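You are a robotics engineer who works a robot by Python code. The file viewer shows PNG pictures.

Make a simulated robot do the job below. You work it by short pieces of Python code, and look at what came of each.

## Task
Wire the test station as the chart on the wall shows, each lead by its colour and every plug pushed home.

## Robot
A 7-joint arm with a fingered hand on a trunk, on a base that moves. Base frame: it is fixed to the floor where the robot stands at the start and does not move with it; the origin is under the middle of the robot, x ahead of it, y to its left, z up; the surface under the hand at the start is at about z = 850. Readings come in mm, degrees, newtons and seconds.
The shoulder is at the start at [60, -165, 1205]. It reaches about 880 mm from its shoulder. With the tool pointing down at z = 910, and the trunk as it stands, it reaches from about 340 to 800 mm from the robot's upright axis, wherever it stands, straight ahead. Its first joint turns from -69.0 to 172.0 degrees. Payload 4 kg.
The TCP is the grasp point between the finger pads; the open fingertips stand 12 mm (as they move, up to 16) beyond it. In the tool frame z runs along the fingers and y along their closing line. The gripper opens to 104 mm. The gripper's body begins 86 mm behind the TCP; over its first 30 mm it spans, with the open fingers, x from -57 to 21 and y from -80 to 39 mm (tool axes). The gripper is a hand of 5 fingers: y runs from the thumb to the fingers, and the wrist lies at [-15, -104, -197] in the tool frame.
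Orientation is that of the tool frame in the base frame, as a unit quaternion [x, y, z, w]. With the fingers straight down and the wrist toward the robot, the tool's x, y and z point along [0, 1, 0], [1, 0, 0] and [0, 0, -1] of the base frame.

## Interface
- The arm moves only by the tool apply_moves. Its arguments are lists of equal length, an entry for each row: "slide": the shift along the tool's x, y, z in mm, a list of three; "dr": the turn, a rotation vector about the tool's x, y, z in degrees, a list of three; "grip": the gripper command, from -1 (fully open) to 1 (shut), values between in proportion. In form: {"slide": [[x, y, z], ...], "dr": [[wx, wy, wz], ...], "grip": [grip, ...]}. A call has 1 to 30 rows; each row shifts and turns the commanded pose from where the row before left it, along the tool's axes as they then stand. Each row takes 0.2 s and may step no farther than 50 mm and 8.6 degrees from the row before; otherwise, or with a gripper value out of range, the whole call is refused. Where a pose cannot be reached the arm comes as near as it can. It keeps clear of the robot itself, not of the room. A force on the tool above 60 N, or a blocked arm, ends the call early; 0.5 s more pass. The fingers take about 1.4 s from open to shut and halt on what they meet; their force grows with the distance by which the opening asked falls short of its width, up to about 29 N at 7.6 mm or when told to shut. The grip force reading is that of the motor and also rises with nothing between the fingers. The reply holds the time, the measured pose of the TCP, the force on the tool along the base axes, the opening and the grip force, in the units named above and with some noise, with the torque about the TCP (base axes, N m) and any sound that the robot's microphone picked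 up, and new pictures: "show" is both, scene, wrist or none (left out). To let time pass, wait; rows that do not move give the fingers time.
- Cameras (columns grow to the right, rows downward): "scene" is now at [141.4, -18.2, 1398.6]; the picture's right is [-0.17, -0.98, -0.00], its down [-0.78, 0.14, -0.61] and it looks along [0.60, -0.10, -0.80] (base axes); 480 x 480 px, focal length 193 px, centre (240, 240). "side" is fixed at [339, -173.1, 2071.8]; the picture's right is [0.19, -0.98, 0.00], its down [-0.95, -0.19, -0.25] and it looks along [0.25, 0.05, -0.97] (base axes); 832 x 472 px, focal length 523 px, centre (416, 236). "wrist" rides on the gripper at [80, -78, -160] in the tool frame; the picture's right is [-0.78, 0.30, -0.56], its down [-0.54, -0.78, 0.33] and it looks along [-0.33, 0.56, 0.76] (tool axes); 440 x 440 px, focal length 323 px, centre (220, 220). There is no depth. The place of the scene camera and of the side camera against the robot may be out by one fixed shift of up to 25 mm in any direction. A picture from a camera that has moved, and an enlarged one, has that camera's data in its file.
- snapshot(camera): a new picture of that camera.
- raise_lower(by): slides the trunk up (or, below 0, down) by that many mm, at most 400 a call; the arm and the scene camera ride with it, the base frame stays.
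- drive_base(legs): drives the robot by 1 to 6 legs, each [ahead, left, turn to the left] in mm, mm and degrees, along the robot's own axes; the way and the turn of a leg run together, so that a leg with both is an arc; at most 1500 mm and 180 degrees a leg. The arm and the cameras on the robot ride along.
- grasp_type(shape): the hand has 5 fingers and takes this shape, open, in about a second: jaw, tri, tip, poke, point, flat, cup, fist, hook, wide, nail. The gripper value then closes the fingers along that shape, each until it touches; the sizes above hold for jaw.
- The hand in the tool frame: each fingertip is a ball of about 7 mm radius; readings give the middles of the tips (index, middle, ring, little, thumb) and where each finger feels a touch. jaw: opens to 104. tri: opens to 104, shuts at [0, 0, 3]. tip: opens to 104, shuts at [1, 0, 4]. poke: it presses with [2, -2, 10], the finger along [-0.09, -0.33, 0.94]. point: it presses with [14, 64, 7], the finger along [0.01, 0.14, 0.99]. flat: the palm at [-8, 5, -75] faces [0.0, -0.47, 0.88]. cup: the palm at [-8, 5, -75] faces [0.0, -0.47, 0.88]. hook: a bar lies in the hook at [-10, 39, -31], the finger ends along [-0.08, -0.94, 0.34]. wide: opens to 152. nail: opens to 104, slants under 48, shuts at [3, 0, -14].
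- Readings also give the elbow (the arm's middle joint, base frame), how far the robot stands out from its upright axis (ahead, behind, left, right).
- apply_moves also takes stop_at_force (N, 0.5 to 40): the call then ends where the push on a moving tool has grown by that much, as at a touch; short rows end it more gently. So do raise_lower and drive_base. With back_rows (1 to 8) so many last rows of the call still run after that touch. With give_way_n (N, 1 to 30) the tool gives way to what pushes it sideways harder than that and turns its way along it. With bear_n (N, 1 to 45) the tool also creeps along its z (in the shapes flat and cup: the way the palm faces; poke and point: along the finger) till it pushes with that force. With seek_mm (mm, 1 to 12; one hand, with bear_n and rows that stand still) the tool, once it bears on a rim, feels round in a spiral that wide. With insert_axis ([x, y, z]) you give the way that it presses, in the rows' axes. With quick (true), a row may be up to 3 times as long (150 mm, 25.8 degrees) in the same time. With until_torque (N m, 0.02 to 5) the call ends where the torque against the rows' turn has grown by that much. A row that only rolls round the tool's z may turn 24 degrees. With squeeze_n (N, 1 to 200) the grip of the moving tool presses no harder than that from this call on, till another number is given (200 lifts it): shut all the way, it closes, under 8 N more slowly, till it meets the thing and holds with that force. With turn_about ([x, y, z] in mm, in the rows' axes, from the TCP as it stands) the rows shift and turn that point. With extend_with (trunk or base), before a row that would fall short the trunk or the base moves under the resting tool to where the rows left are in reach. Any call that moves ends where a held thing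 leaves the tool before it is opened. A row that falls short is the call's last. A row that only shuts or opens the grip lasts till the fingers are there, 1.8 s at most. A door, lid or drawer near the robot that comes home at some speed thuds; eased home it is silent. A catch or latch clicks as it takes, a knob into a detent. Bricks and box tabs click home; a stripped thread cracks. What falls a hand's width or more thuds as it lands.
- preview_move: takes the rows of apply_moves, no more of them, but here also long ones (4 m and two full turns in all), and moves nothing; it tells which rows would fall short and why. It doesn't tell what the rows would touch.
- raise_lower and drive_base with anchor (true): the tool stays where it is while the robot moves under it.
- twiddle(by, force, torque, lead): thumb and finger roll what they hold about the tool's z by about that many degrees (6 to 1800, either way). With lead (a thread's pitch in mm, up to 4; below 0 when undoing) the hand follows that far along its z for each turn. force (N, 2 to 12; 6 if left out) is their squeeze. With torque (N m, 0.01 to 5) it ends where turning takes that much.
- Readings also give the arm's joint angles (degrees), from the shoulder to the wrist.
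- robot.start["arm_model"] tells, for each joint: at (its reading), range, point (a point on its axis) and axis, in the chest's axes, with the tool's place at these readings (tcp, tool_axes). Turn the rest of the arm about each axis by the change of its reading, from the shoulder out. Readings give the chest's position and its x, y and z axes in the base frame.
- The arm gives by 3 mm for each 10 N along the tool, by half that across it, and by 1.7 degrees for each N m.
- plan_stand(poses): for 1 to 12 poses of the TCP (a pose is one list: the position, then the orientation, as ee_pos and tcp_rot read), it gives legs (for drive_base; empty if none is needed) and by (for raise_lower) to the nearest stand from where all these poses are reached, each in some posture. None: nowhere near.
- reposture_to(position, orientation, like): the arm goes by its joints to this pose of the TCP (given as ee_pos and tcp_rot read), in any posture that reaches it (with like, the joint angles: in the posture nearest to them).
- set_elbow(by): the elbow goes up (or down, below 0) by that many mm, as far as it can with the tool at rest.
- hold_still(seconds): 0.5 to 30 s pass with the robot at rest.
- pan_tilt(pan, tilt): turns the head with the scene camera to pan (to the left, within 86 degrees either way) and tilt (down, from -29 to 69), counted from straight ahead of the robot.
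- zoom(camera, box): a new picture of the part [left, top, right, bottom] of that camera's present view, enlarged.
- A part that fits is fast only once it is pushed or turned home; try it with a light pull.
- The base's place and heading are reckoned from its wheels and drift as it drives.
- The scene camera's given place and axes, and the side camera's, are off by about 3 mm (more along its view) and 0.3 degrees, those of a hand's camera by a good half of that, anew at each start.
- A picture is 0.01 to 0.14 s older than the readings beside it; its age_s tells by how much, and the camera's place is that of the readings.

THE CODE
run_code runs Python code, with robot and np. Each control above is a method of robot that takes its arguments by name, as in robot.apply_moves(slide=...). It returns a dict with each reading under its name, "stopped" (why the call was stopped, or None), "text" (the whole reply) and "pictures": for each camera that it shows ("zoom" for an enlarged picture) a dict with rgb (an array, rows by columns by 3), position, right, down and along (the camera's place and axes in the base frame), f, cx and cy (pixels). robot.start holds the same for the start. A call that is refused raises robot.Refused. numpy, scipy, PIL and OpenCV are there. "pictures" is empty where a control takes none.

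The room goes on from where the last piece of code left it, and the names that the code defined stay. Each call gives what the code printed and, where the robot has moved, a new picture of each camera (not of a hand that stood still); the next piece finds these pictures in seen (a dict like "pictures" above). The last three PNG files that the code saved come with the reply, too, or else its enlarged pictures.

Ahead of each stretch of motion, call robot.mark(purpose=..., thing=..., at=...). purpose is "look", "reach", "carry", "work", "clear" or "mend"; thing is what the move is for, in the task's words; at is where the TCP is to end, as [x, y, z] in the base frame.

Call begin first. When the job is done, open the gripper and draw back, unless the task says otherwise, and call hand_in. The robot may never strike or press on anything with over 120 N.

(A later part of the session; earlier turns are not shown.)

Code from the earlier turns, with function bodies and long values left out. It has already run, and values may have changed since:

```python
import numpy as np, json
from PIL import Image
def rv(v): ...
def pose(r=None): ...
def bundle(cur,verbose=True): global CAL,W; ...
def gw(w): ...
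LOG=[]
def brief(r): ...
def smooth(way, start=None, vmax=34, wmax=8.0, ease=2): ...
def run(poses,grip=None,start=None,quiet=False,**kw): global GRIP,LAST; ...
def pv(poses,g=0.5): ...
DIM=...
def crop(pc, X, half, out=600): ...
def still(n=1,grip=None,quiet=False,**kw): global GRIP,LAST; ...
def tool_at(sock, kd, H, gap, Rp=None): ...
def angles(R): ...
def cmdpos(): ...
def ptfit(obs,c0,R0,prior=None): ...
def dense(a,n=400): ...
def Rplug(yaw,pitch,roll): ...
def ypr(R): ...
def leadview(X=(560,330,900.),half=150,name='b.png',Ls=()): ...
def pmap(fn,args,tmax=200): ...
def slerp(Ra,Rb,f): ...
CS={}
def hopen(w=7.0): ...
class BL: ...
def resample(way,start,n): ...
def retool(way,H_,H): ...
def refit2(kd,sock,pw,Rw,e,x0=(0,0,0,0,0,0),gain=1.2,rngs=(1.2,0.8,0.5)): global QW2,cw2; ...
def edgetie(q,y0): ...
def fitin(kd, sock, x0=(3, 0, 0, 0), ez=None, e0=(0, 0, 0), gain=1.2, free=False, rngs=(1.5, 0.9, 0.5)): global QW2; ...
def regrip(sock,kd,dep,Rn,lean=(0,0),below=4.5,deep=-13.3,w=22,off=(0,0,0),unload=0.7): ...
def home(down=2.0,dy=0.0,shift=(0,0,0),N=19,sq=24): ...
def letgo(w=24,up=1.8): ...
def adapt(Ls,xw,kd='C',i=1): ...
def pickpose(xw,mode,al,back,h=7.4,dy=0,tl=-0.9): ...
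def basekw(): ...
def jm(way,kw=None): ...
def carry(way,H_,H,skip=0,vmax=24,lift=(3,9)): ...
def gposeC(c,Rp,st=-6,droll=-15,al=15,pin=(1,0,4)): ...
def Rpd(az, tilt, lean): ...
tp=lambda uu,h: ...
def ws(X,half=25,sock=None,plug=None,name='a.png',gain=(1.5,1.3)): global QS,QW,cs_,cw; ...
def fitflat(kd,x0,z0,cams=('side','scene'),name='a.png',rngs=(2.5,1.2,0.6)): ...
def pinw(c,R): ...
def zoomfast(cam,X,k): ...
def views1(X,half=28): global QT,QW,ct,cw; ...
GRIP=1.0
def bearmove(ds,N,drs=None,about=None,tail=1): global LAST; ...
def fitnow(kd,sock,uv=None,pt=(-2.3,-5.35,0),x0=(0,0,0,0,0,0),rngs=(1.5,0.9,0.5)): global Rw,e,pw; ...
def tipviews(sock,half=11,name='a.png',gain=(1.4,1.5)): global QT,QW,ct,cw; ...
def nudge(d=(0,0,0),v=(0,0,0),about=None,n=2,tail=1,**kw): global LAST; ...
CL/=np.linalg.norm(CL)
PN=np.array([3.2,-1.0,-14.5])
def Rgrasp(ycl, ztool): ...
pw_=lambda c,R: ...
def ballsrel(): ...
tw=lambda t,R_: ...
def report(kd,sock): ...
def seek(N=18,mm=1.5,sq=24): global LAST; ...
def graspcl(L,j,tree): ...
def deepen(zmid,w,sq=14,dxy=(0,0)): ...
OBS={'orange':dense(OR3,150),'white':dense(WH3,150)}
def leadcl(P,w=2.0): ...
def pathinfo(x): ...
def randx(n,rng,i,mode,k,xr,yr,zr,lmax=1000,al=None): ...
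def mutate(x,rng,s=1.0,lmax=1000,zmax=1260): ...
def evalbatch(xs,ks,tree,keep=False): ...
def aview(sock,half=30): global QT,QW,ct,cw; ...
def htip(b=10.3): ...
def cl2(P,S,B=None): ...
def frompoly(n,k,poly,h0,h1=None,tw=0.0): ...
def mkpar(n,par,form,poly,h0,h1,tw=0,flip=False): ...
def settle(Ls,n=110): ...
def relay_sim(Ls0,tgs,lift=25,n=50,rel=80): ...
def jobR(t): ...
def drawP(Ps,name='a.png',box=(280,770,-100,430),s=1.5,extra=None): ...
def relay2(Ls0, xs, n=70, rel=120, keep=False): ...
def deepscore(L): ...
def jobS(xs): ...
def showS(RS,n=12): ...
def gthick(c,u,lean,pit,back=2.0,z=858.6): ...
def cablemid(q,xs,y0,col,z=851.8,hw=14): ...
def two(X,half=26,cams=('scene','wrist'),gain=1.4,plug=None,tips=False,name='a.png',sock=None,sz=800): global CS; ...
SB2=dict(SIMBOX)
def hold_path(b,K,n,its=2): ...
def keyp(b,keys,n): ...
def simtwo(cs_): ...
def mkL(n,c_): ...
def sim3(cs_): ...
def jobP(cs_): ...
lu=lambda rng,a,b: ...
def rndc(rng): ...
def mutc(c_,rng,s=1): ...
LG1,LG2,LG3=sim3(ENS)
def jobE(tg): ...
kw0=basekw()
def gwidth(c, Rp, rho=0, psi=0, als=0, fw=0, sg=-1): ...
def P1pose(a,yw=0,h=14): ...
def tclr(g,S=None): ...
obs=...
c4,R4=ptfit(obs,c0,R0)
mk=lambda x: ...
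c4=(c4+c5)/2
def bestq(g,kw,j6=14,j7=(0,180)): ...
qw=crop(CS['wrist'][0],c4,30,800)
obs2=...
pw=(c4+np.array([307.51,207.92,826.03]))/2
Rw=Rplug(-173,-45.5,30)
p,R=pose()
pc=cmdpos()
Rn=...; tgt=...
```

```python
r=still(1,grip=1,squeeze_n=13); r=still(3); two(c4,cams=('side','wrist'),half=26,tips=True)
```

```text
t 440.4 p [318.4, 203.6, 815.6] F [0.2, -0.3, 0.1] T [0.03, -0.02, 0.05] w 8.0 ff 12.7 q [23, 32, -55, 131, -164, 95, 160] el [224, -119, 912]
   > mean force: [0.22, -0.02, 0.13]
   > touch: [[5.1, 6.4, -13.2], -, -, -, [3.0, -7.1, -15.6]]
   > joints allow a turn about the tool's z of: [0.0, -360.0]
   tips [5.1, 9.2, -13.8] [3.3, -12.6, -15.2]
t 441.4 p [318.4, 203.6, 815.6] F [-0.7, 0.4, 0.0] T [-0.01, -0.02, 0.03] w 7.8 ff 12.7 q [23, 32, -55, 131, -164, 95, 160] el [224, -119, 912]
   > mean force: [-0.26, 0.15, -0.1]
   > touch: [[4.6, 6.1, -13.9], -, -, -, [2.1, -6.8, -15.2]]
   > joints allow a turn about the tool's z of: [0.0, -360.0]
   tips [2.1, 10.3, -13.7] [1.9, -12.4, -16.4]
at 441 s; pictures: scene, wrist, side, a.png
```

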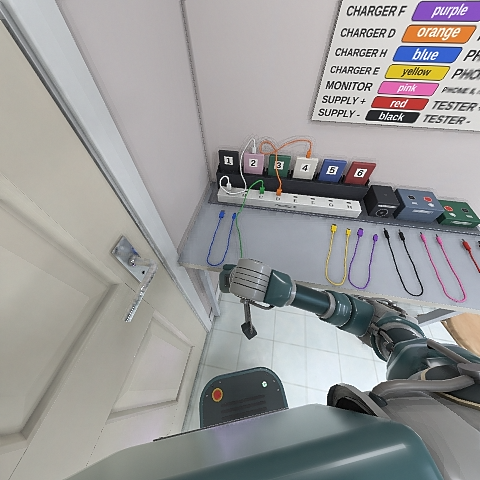

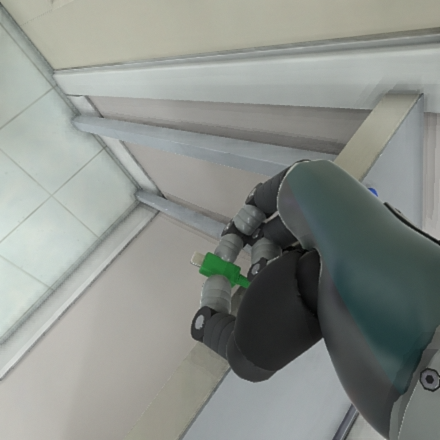

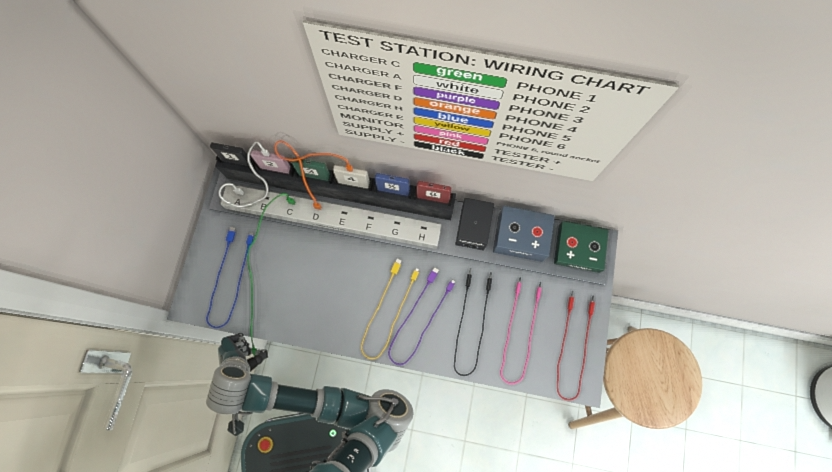

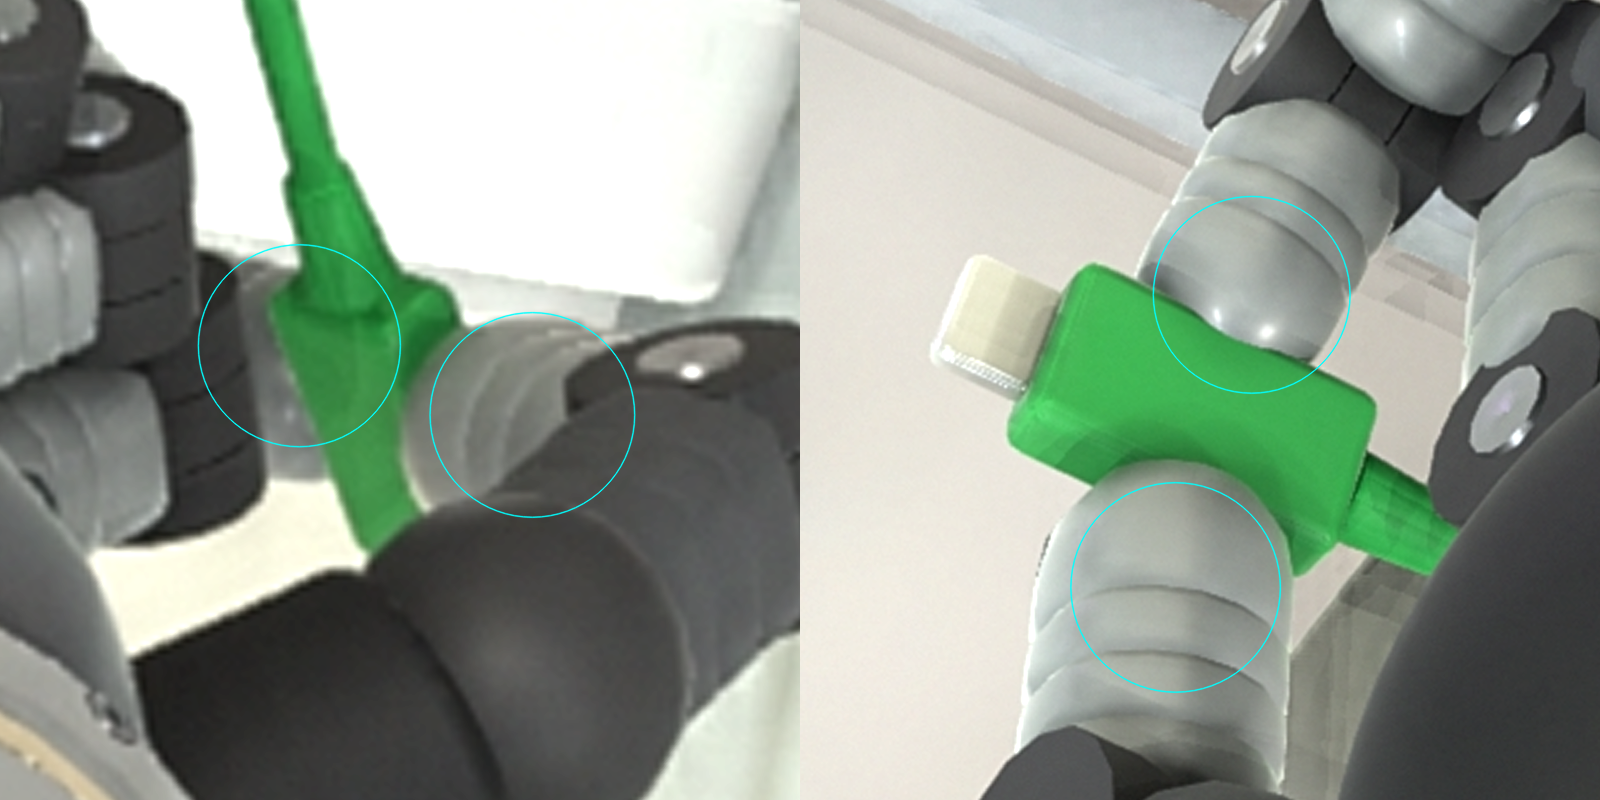

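```python
qw=CS['wrist'][1]; p,R=pose()
def cornerfit(qw,pts,kd='C',als=15):
    # pts: far-front-top, far-rear-top, near-front-bottom, near-rear-bottom, tip far, tip near-bottom (crop px); + type
    p,R=pose(); d=DIM[kd]; a=np.radians(als); x=np.array([np.cos(a),0,np.sin(a)]); y=-CL+x*(CL@x); y/=np.linalg.norm(y); R0=R@np.c_[x,y,np.cross(x,y)]; c0=p+R@PN
    l,w,t=d['L']/2-0.4,d['W']/2-0.4,d['T']/2-0.4; X=[(l,-w,t),(-l,-w,t),(l,w,-t),(-l,w,-t),(17.0,-3.7,0.9),(17.0,3.7,-0.9)]
    return ptfit([(qw,X_,uv,2) for X_,uv in zip(X,pts) if uv is not None],c0,R0,prior=[4,1.5,1.5,6,10,6])
print(DIM['C'])
pw,Rw=cornerfit(qw,[(293,267),(573,400),(213,437),(500,572),(177,258),(133,357)]); H=(R.T@(pw-p),R.T@Rw); print(H[0],H[1].round(2),ballsrel())
gP=tool_at(W['P1'],'C',H,0); print(gP[0],angles(gP[1]))
for dz in (-300,-220,-135,-25): print(dz,bestq(gP,dict(base=kw0['base'],dz=dz),j6=20))
print(cl2([gP],hopen(1)))
```

```text
{'L': 22, 'W': 12, 'T': 7, 'l': 6.2, 'w': 8.0, 't': 2.5, 'r': 1.2, 'rm': 0.8}
fit [ 0.75  0.73 -1.33 -6.92 -4.53 -7.75] res [-2.8 -2.7  0.3 -0.7 -2.4  0.8 -0.1  1.1  1.2  0.5  2.3 -0.3  0.2  0.5 -0.9 -1.2 -0.5 -1.3]
[  2.99   0.2  -13.32] [[ 0.96  0.09  0.26]
 [ 0.03 -0.97  0.24]
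 [ 0.28 -0.22 -0.93]] [[-0.7  -9.8   2.52]
 [-2.24 12.82 -0.41]]
[ 732.65  333.67 1032.43] (np.float64(16.19343907370472), np.float64(-91.5607564748003), np.float64(13.330864482160829))
-300 (np.float64(51.130185815054006), [109, 28, -90, 59, -82, 31, 101], [377, -42, 1009])
-220 (np.float64(54.94717202963011), [102, 32, -90, 67, -94, 24, 110], [385, -60, 1048])
-135 (np.float64(54.95965182456675), [89, 34, -83, 71, -109, 21, 115], [389, -68, 1070])
-25 (np.float64(44.58677150958141), [67, 30, -62, 70, -119, 21, 104], [373, -55, 1072])
{'ph1': (9.5, 0, [3, 23, -14]), 'white': (5.3, 0, [3, -41, -34])}
at 441 s; pictures: none, as the robot has not moved
```

```python
# bring the model leads to the present state
b=BL(LG3,SB2); hold_path(b,keyp(b,np.array([[310,220,842,-173,-25,60],[308,208,826,-173,-45,25]]),20),20); LG4=[b.get(j) for j in range(b.B)]
def carrysim(Ls0,ways,H_,i=1,boxes_=None,n=90,rel=40):
    Ls=[L for w in ways for L in Ls0]; b=BL(Ls,boxes_ or SB2); st=pose(); T=[resample(w,st,n) for w in ways]; m=len(Ls0)
    TP=np.repeat(np.array([t[0] for t in T]),m,0); TR=np.repeat(np.array([t[1] for t in T]),m,0); c,Rp=b.plug(i); F=np.where((np.einsum('bi,i->b',Rp[:,:,1],(st[1]@H_[1])[:,1])<0)[:,None,None],np.diag([1.,-1,-1]),np.eye(3)); tr=[]; Mx=np.zeros(b.B)
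    for k in range(n+15):
        k_=min(k,n-1); b.tool=(TP[:,k_],TR[:,k_]); b.hold[i]=(TP[:,k_]+TR[:,k_]@H_[0],TR[:,k_]@H_[1]@F); b.it(); b.it()
        if k%5==0: tr.append(b.P.copy())
    P0=b.P.copy(); M=b.pivot(i).copy(); tch=b.touch.copy(); b.tool=None
    for k in range(rel): b.it()
    sh=lambda a:a.reshape((len(ways),m)+a.shape[1:]); return sh(np.array(tr).swapaxes(0,1)),sh(P0),sh(b.P),sh(M),sh(tch)
H=(np.array([3.0,-0.6,-13.8]),H[1]@rv([np.radians(-5),0,0])); gP=tool_at(W['P1'],'C',H,8); print(angles(gP[1]))
p,R=pose(); ways=[]; VI=[[(330,215,900),(480,250,1010)],[(330,215,900),(480,330,1000)],[(330,215,930),(500,260,1120)],[(330,200,900),(520,200,1060)]]
for v in VI:
    ways.append(smooth([(p+[-8,0,25],R),(np.array(v[0],float),slerp(R,gP[1],0.25)),(np.array(v[1],float),slerp(R,gP[1],0.7)),(gP[0]+[-50,0,25],gP[1]),gP],start=(p,R),vmax=28))
tr,P0,P1s,M,tch=carrysim([LG4[j] for j in (0,1,3,6,8)],ways,H)
for k in range(len(ways)): print(k,len(ways[k]),'touch',tch[k],'M',np.abs(M[k]).max(0).round(1),cl2(ways[k][1:],hopen(1)))
def drawmany(PP,name='a.png',box=(560,770,120,430),s=1.45,extra=None):
    o=[]
    for Ps in PP: drawP(Ps,name='t.png',box=box,s=s,extra=extra); o.append(np.array(Image.open('t.png')))
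    Image.fromarray(np.hstack(o)).save(name)
EX=np.vstack([OBS['white'][::3],OBS['orange'][::3]]); drawmany(P0,'a.png',extra=EX); drawmany(P1s,'b.png',extra=EX)
```

```text
(np.float64(16.193439073704724), np.float64(-91.5607564748003), np.float64(8.330864482160829))
0 23 touch [ 82.  86.  97.  95. 111.] M [16.7  3.7 18.9] {'white': (8.9, 21, [2, -40, -18])}
1 23 touch [ 84.  98.  91.  88. 103.] M [15.2  4.9 13.5] {'white': (8.9, 21, [2, -40, -18])}
2 26 touch [105. 124. 114. 133.  99.] M [31.6 68.1 39.6] {'white': (8.9, 24, [2, -40, -18])}
3 25 touch [164. 160. 144. 173. 164.] M [34.9 89.2 46.7] {'white': (8.9, 23, [2, -40, -18])}
at 441 s; pictures: a.png, t.png, b.png
```

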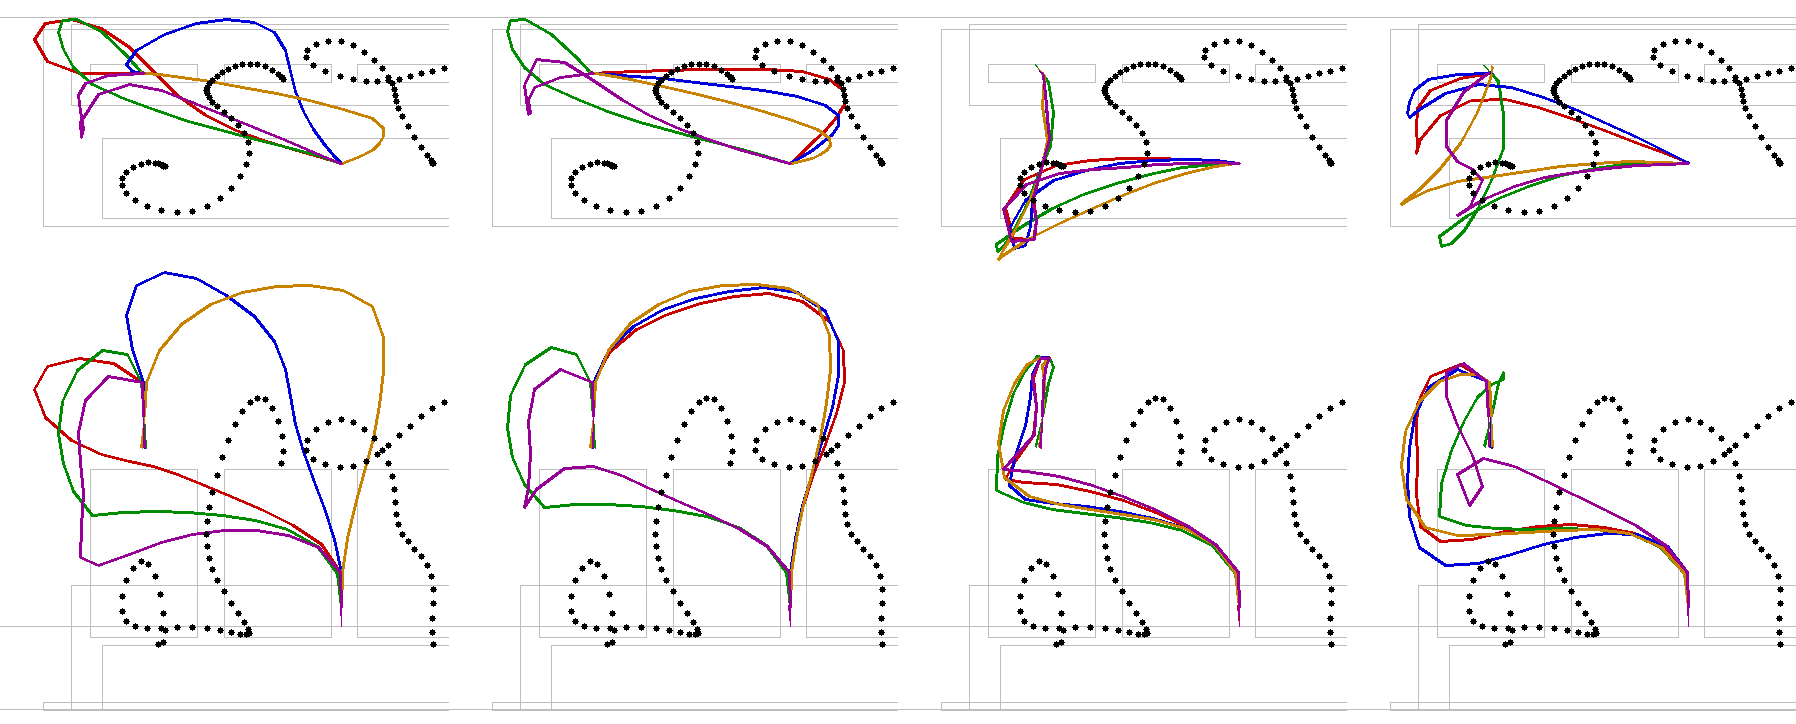

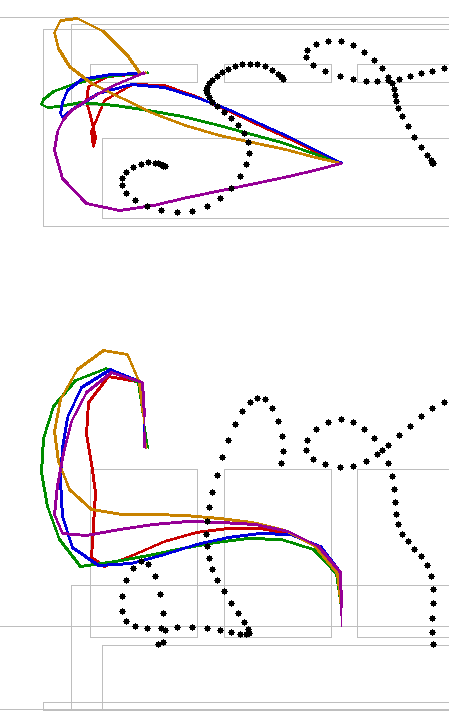

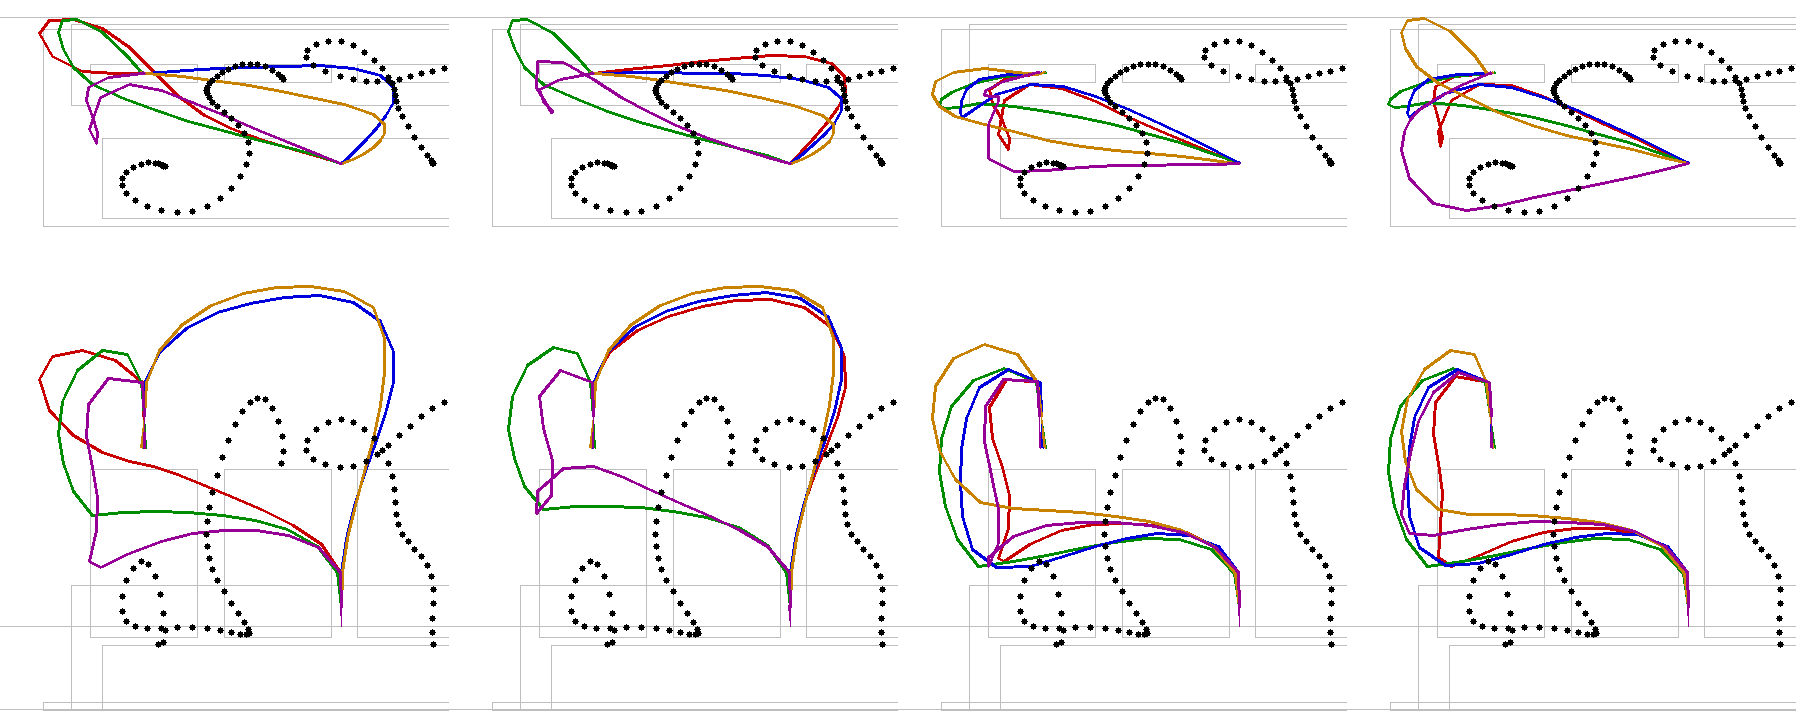

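```python
p,R=pose(); pc=cmdpos(); gP=tool_at(W['P1'],'C',H,8); m1=(np.array([470,255,985.]),slerp(R,gP[1],0.75))
Pa=smooth([(pc+[-10,0,22],slerp(R,gP[1],0.06)),(np.array([335,218,905.]),slerp(R,gP[1],0.35)),m1],start=(pc,R),vmax=28); print(len(Pa),pv(Pa,1),[tclr(x,hopen(0)) for x in Pa[:6]]); print([bestq(m1,dict(base=kw0['base'],dz=z)) for z in (-25,-200)])
robot.mark(purpose='carry',thing='green lead, small plug to phone 1',at=gP[0].round().tolist())
r=run(Pa,start=(pc,R)); 
if not r['stopped']:
    r=robot.raise_lower(by=-160,anchor=True); LAST=r; brief(r)
leadview((600,270,980.),190,'b.png')
```

```text
12 would fall short: row 5 (row 5: joint 4, 5, 7 at its end (1 is at the shoulder); short by 7.0 mm and 2.0 degrees; another posture of the arm reaches the last pose; with extend_with the robot looks for a place from which the rows are in reach) [6.6, 22.0, 31.7, 38.8, 53.5, 71.2]
[(np.float64(0.33104958989241595), [33, 38, -43, 131, -164, 68, 143], [277, -137, 958]), (np.float64(13.963579515667732), [71, 41, -49, 130, -136, 83, 153], [368, -120, 934])]
t 442.8 p [333.4, 215.2, 905.3] F [-0.4, 0.7, 0.3] T [0.02, 0.01, -0.01] w 7.5 ff 13.1 q [44, 41, -71, 143, -164, 91, 172] el [304, -140, 995]
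   > touch: [[4.1, 6.6, -13.8], -, -, -, [2.5, -6.7, -16.0]]
   > out of reach, approached as far as the arm can: row 5 (row 5: joint 4, 5, 7 at its end (1 is at the shoulder); short by 7.0 mm and 2.0 degrees)
   > joints allow a turn about the tool's z of: [0.0, -250.0]
   tips [2.1, 10.3, -13.7] [3.3, -12.7, -15.9]
   err [-136.6  -39.8  -79.7] [-10.27  17.99  -7.25]
t 444.2 p [334.8, 216.8, 904.4] F [0.0, 0.4, -0.6] T [0.0, 0.0, 0.04] w 7.4 ff 12.7 q [46, 40, -69, 144, -160, 93, 172] el [312, -134, 983]
   > touch: [[4.3, 5.9, -13.4], -, -, -, [3.2, -6.8, -16.0]]
   > out of reach, approached as far as the arm can: row 1
   tips [2.1, 10.3, -13.7] [3.3, -12.7, -15.9]
at 445 s; pictures: scene, wrist, side, b.png
```

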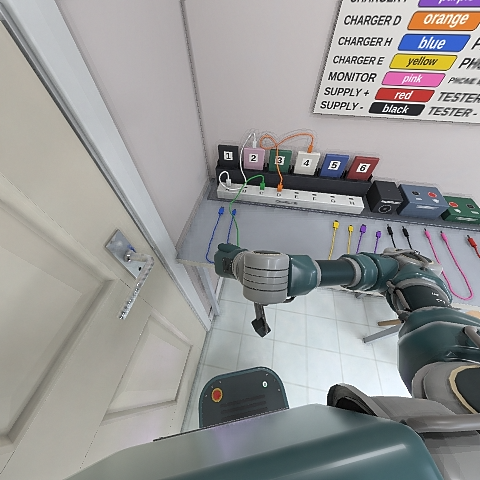

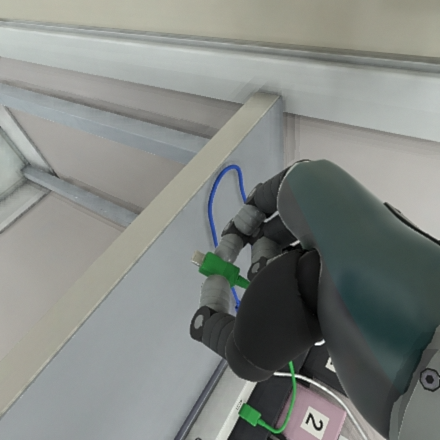

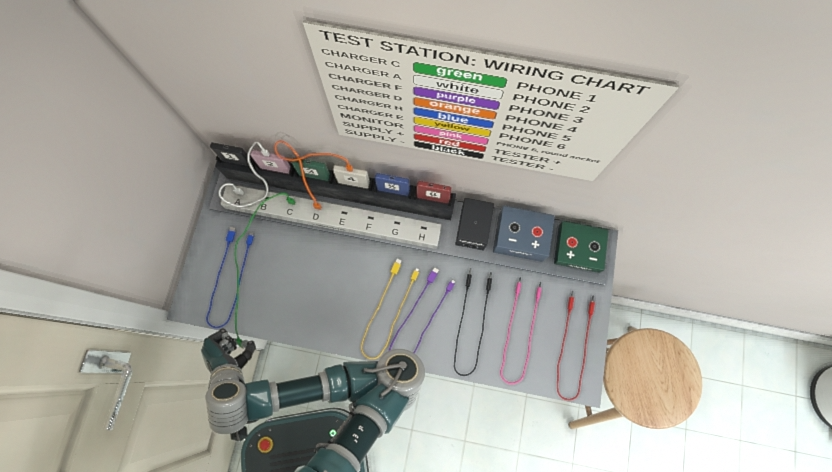

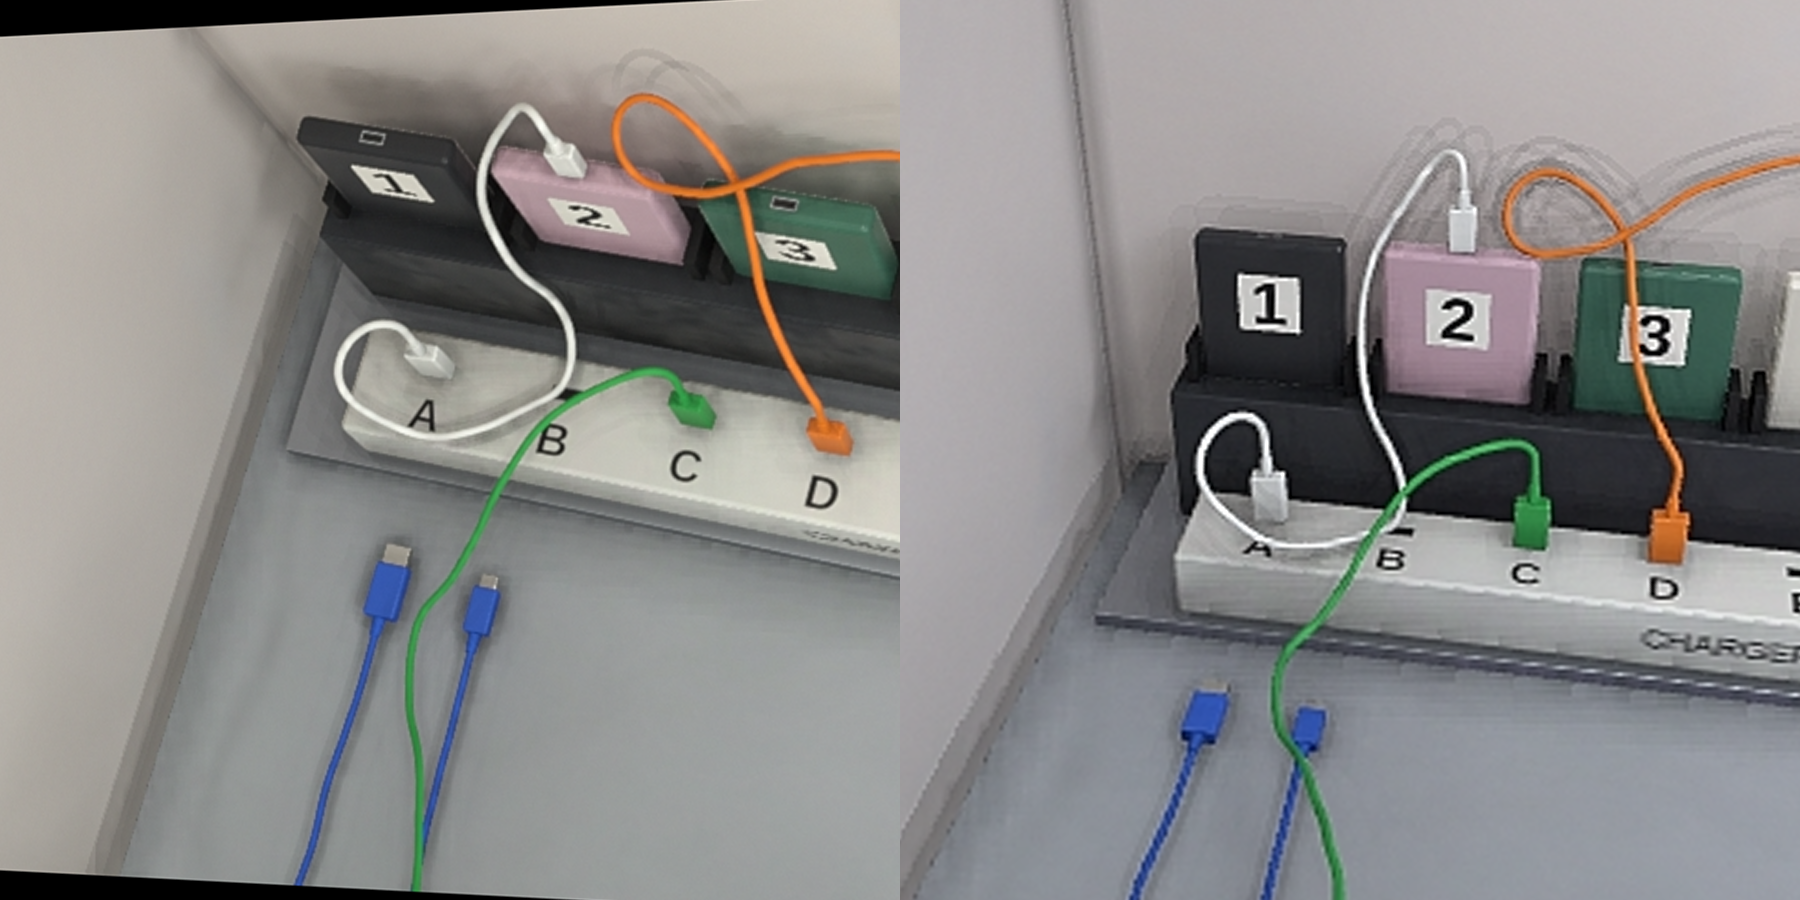

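```python
p,R=pose(); pc=cmdpos(); print(basekw(),pc-p,angles(R))
def chk2(P,kw=None,j6=5): 
    kw=kw or basekw(); return [int(bestq(x,kw,j6=j6)[0]) for x in P]
for f1,ym in ((0.0,250),(0.2,250),(-0.2,250),(0.2,290)):
    m1=(np.array([500,ym+10,965.]),slerp(R,gP[1],0.3+f1)@np.eye(3))
    Ry=rv(np.radians([0,0,8]))
    Pa=smooth([(np.array([410,ym-15,925.]),Ry@slerp(R,gP[1],max(0,f1))),(m1[0],Ry@m1[1])],start=(p,R),vmax=28); print(f1,ym,chk2(Pa),pv(Pa,1)[:150],[int(bestq(Pa[-1],dict(base=kw0['base'],dz=z))[0]) for z in (-30,-100,-190)])
```

```text
{'base': (-61.0, 124.4, 20.3), 'dz': -36.700000000000045} [-0.28 -0.38 -1.11] (np.float64(44.14010611797374), np.float64(-111.9843700077538), np.float64(-14.513478429075182))
0.0 250 [1, 3, 7, 10, 14, 17, 20, 21, 21] every row is in reach [20, 22, 24]
0.2 250 [0, 2, 5, 8, 11, 14, 15, 15, 15] every row is in reach [15, 19, 21]
-0.2 250 [1, 3, 6, 10, 14, 18, 22, 24, 26] every row is in reach [25, 25, 27]
0.2 290 [1, 3, 5, 8, 9, 10, 11, 11, 12, 12] every row is in reach [11, 21, 24]
at 445 s; pictures: scene, wrist, side
```

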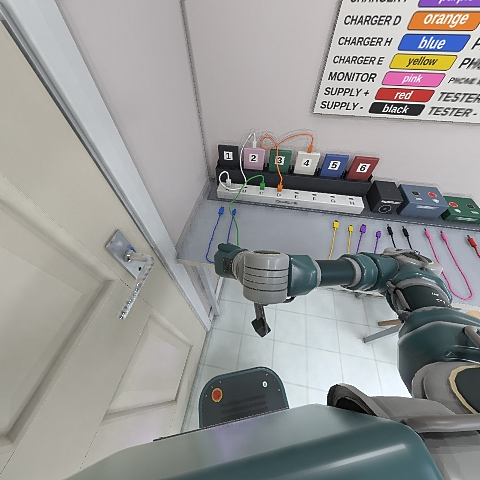

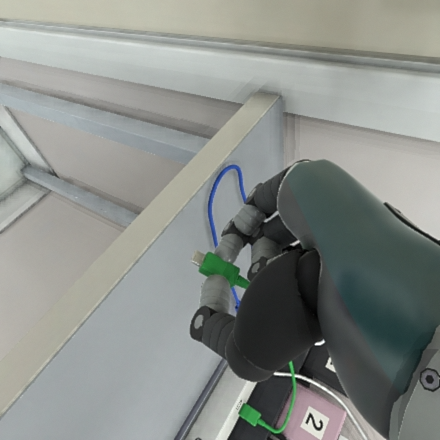

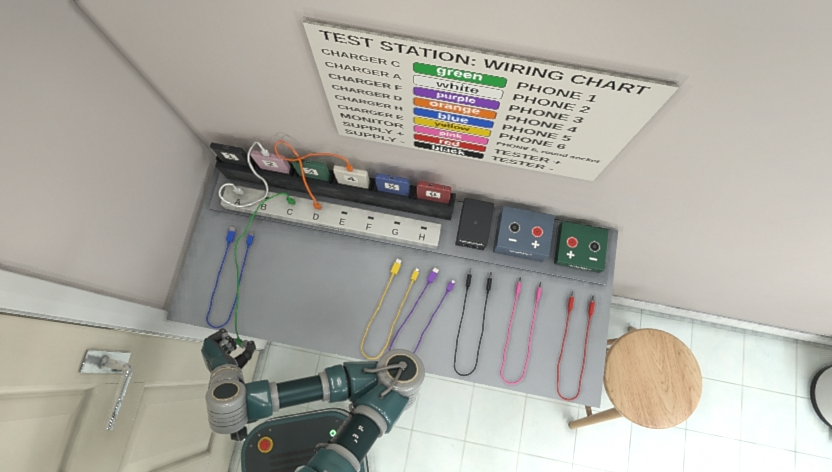

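```python
def go(P,start=None,**kw):
    t_=pv(P,GRIP)
    if not t_.startswith('every'): print('NOT RUN:',t_); return None
    r=run(P,start=start,**kw)
    return None if (r['stopped'] or 'out of reach' in r['text']) else r
m1=(np.array([520,268,985.]),Ry@slerp(R,gP[1],0.4)); Pa=smooth([(np.array([410,235,928.]),Ry@R),m1],start=(pc,R),vmax=28)
r=go(Pa,(pc,R))
if r: r=robot.raise_lower(by=-130,anchor=True); LAST=r; brief(r)
leadview((620,290,980.),170,'b.png')
```

```text
t 447.0 p [521.0, 268.6, 985.0] F [-0.4, -0.9, 0.6] T [0.03, 0.03, 0.02] w 7.4 ff 12.3 q [54, 43, -54, 118, -142, 62, 141] el [330, -139, 1025]
   > touch: [[4.0, 5.6, -13.8], -, -, -, [3.6, -7.4, -16.1]]
   > joints allow a turn about the tool's z of: [20.0, -260.0]
   tips [2.1, 10.3, -13.7] [3.3, -12.7, -15.9]
   err [1.  0.6 0. ] [ 0.07 -0.08  0.1 ]
t 449.6 p [521.6, 268.8, 986.0] F [-0.5, 0.3, -0.5] T [-0.02, 0.02, 0.03] w 7.4 ff 12.8 q [71, 40, -50, 116, -126, 75, 140] el [366, -115, 959]
   > touch: [[5.0, 4.8, -14.2], -, -, -, [2.5, -7.7, -14.7]]
   tips [3.4, 10.4, -13.4] [3.3, -12.7, -15.9]
at 450 s; pictures: scene, wrist, side, b.png
```

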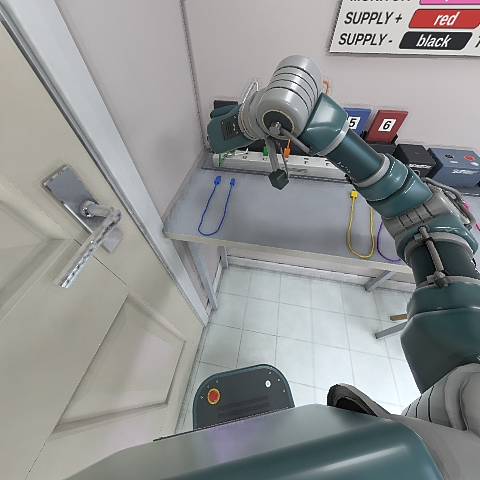

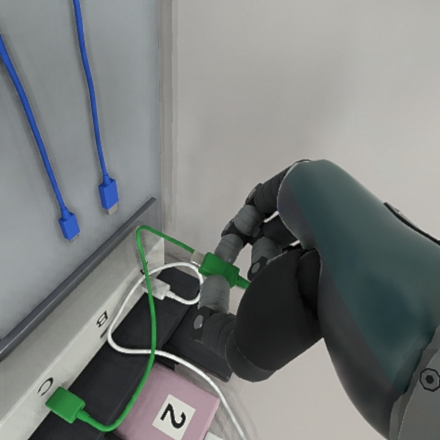

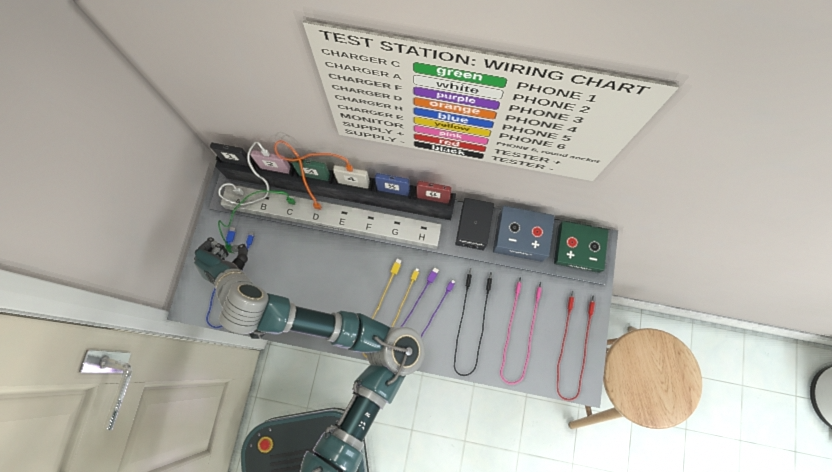

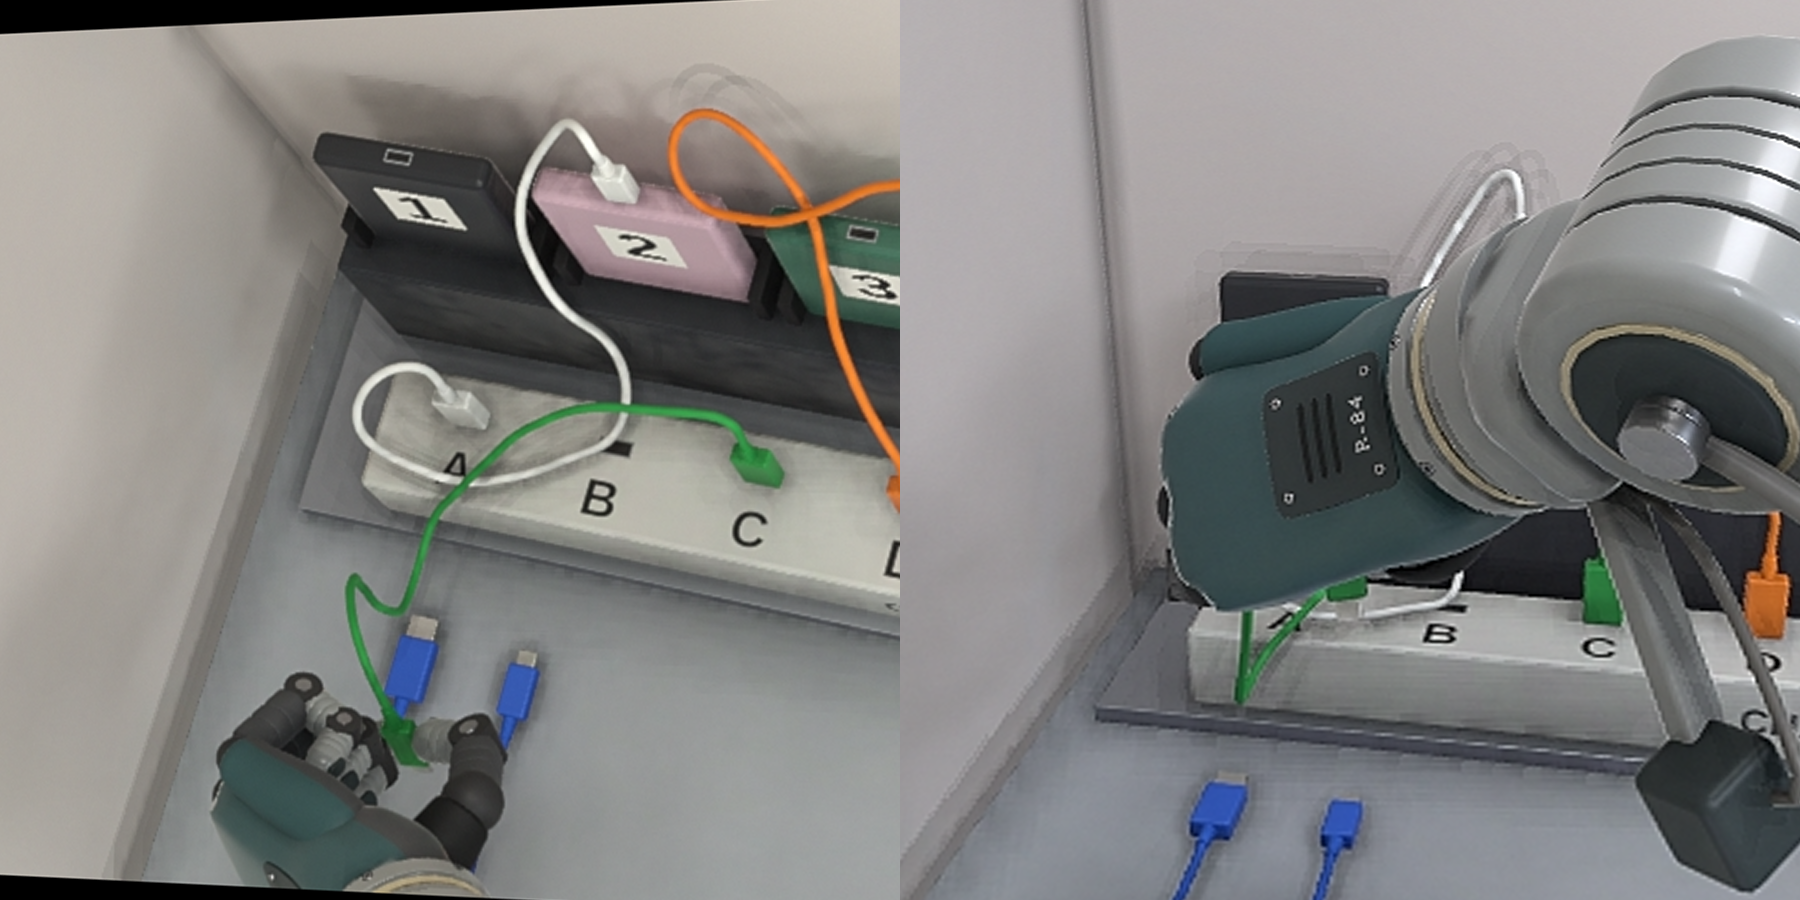

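```python
def carrysim(Ls0,ways,H_,i=1,boxes_=None,n=90,rel=40,st=None,ret=False):
    Ls=[L for w in ways for L in Ls0]; b=BL(Ls,boxes_ or SB2); st=st or pose(); T=[resample(w,st,n) for w in ways]; m=len(Ls0)
    TP=np.repeat(np.array([t[0] for t in T]),m,0); TR=np.repeat(np.array([t[1] for t in T]),m,0); c,Rp=b.plug(i); F=np.where((np.einsum('bi,i->b',Rp[:,:,1],(st[1]@H_[1])[:,1])<0)[:,None,None],np.diag([1.,-1,-1]),np.eye(3)); tr=[]
    for k in range(n+15):
        k_=min(k,n-1); b.tool=(TP[:,k_],TR[:,k_]); b.hold[i]=(TP[:,k_]+TR[:,k_]@H_[0],TR[:,k_]@H_[1]@F); b.it(); b.it()
        if k%5==0: tr.append(b.P.copy())
    if ret: return [b.get(j) for j in range(b.B)]
    P0=b.P.copy(); M=b.pivot(i).copy(); tch=b.touch.copy(); b.tool=None
    for k in range(rel): b.it()
    sh=lambda a:a.reshape((len(ways),m)+a.shape[1:]); return sh(np.array(tr).swapaxes(0,1)),sh(P0),sh(b.P),sh(M),sh(tch)
pk=[l for l in LOG if 'ee_pos' in l]; st0=(np.array([318.4,203.6,815.6]),pose(pk[-4])[1]); print([pose(l)[0] for l in pk[-5:]])
LG5=carrysim(LG4,[[pose(pk[-2])]+Pa],H,st=pose(pk[-3]),ret=True,n=60); leadview((620,290,980.),170,'a.png',[LG5[j] for j in (0,1,3,6,8)])
p,R=pose(); rng=np.random.default_rng(0); ways=[]; VI=[]
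for k in range(24):
    v=np.array([rng.uniform(580,650),rng.uniform(250,360),rng.uniform(1000,1110)]); e_=np.array([-rng.uniform(25,50),rng.uniform(-15,25),rng.uniform(10,45)]); VI.append((v.round(),e_.round()))
    ways.append(smooth([(v,slerp(R,gP[1],0.7)),(gP[0]+e_,gP[1]),gP],start=(p,R),vmax=28))
def jobW(ks):
    tr,P0,P1s,M,tch=carrysim([LG5[j] for j in (0,1,3,6,8)],[ways[k] for k in ks],H,n=60); return [(k,P0[j],P1s[j],M[j],tch[j]) for j,k in enumerate(ks)]
RW=sorted(sum(pmap(jobW,[list(range(i,i+6)) for i in range(0,24,6)],100),[]),key=lambda a:a[0])
for k,P0,P1s,M,tch in RW:
    ds=[np.linalg.norm(np.maximum(0,np.abs(dense(P_[1:-2],150)-W['P1']-[0,0,8])-[4,7,8]),axis=1).min() for P_ in P0]; print(k,VI[k],'ds',np.round(ds).astype(int).tolist(),'M',np.linalg.norm(M,axis=1).round().astype(int).tolist(),'t',tch.astype(int).tolist(),{a:b_[0] for a,b_ in cl2(ways[k],hopen(1)).items()})
```

```text
[array([318.6, 203.6, 815.7]), array([318.4, 203.6, 815.6]), array([318.4, 203.6, 815.6]), array([333.4, 215.2, 905.3]), array([521. , 268.6, 985. ])]
0 (array([ 625.,  280., 1005.]), array([-25.,  18.,  42.])) ds [43, 30, 66, 66, 41] M [20, 23, 10, 11, 19] t [62, 28, 35, 30, 71] {'white': 8.9}
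1 (array([ 622.,  330., 1060.]), array([-48.,  18.,  10.])) ds [65, 18, 66, 66, 40] M [10, 23, 10, 11, 19] t [40, 24, 38, 24, 61] {'white': 8.9}
2 (array([ 640.,  254., 1080.]), array([-29.,  20.,  29.])) ds [44, 0, 65, 66, 41] M [20, 26, 11, 11, 19] t [66, 26, 38, 40, 117] {'white': 8.9}
3 (array([ 601.,  296., 1003.]), array([-28.,  12.,  33.])) ds [27, 27, 66, 66, 41] M [31, 19, 10, 11, 19] t [27, 13, 30, 13, 58] {'white': 8.9}
4 (array([ 623.,  292., 1110.]), array([-50.,  12.,  33.])) ds [65, 28, 66, 66, 41] M [11, 23, 10, 11, 19] t [34, 57, 44, 27, 66] {'white': 8.9}
5 (array([ 628.,  293., 1015.]), array([-43.,   6.,  21.])) ds [44, 30, 66, 66, 41] M [20, 21, 10, 11, 19] t [50, 14, 22, 13, 57] {'white': 8.9}
6 (array([ 614.,  348., 1103.]), array([-34.,   8.,  21.])) ds [65, 67, 66, 66, 45] M [10, 13, 10, 11, 20] t [53, 32, 45, 30, 81] {'white': 8.9}
7 (array([ 622.,  287., 1043.]), array([-47.,  -6.,  32.])) ds [41, 31, 66, 66, 41] M [19, 25, 10, 11, 19] t [51, 13, 37, 14, 54] {'white': 8.9}
8 (array([ 586.,  342., 1087.]), array([-31.,  20.,  12.])) ds [65, 67, 66, 66, 18] M [10, 16, 10, 11, 27] t [53, 31, 49, 31, 57] {'white': 8.9}
9 (array([ 604.,  267., 1050.]), array([-45.,  -6.,  12.])) ds [44, 17, 66, 66, 41] M [19, 23, 10, 11, 19] t [58, 12, 33, 24, 61] {'white': 8.9}
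10 (array([ 608.,  272., 1010.]), array([-40.,  -3.,  34.])) ds [43, 38, 66, 66, 41] M [20, 19, 10, 11, 19] t [73, 14, 42, 36, 76] {'white': 8.9}
11 (array([ 594.,  354., 1040.]), array([-28.,  10.,  42.])) ds [65, 18, 66, 66, 11] M [10, 19, 10, 11, 14] t [49, 30, 36, 36, 39] {'white': 8.9}
12 (array([ 611.,  355., 1055.]), array([-36.,  10.,  45.])) ds [65, 18, 66, 66, 14] M [10, 18, 10, 11, 14] t [49, 32, 37, 32, 45] {'white': 8.9}
13 (array([ 646.,  301., 1083.]), array([-37.,   6.,  38.])) ds [67, 8, 66, 66, 41] M [7, 25, 10, 11, 19] t [32, 16, 51, 17, 68] {'white': 8.9}
14 (array([ 609.,  331., 1078.]), array([-48., -10.,  36.])) ds [65, 37, 66, 66, 41] M [10, 23, 10, 11, 19] t [58, 65, 52, 33, 80] {'white': 8.9}
15 (array([ 645.,  356., 1002.]), array([-47.,  24.,  44.])) ds [65, 27, 66, 66, 41] M [10, 16, 10, 11, 19] t [23, 20, 21, 21, 56] {'white': 8.9}
16 (array([ 590.,  357., 1098.]), array([-46.,   4.,  18.])) ds [65, 68, 66, 66, 64] M [10, 8, 10, 11, 11] t [53, 31, 40, 30, 57] {'white': 8.9}
17 (array([ 636.,  352., 1029.]), array([-38.,   3.,  43.])) ds [65, 28, 66, 66, 41] M [10, 22, 10, 11, 19] t [38, 20, 38, 33, 75] {'white': 8.9}
18 (array([ 583.,  331., 1068.]), array([-26.,  14.,  11.])) ds [65, 39, 66, 66, 41] M [10, 24, 10, 11, 19] t [52, 66, 47, 33, 71] {'white': 8.9}
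19 (array([ 633.,  306., 1102.]), array([-27.,  19.,  12.])) ds [65, 27, 66, 66, 41] M [10, 24, 10, 11, 19] t [51, 60, 53, 27, 75] {'white': 8.9}
20 (array([ 604.,  297., 1106.]), array([-39.,  -5.,  18.])) ds [65, 35, 66, 66, 41] M [10, 23, 10, 11, 19] t [56, 62, 58, 30, 77] {'white': 8.9}
21 (array([ 642.,  275., 1014.]), array([-32.,   8.,  29.])) ds [43, 42, 66, 66, 41] M [20, 19, 11, 11, 19] t [79, 38, 41, 38, 81] {'white': 8.9}
22 (array([ 637.,  312., 1032.]), array([-35.,  18.,  32.])) ds [43, 27, 66, 66, 41] M [19, 19, 10, 11, 19] t [47, 14, 29, 14, 55] {'white': 8.9}
23 (array([ 647.,  291., 1061.]), array([-40.,  19.,  15.])) ds [24, 29, 66, 66, 41] M [33, 24, 10, 11, 19] t [32, 13, 48, 22, 71] {'white': 8.9}
at 450 s; pictures: a.png
```

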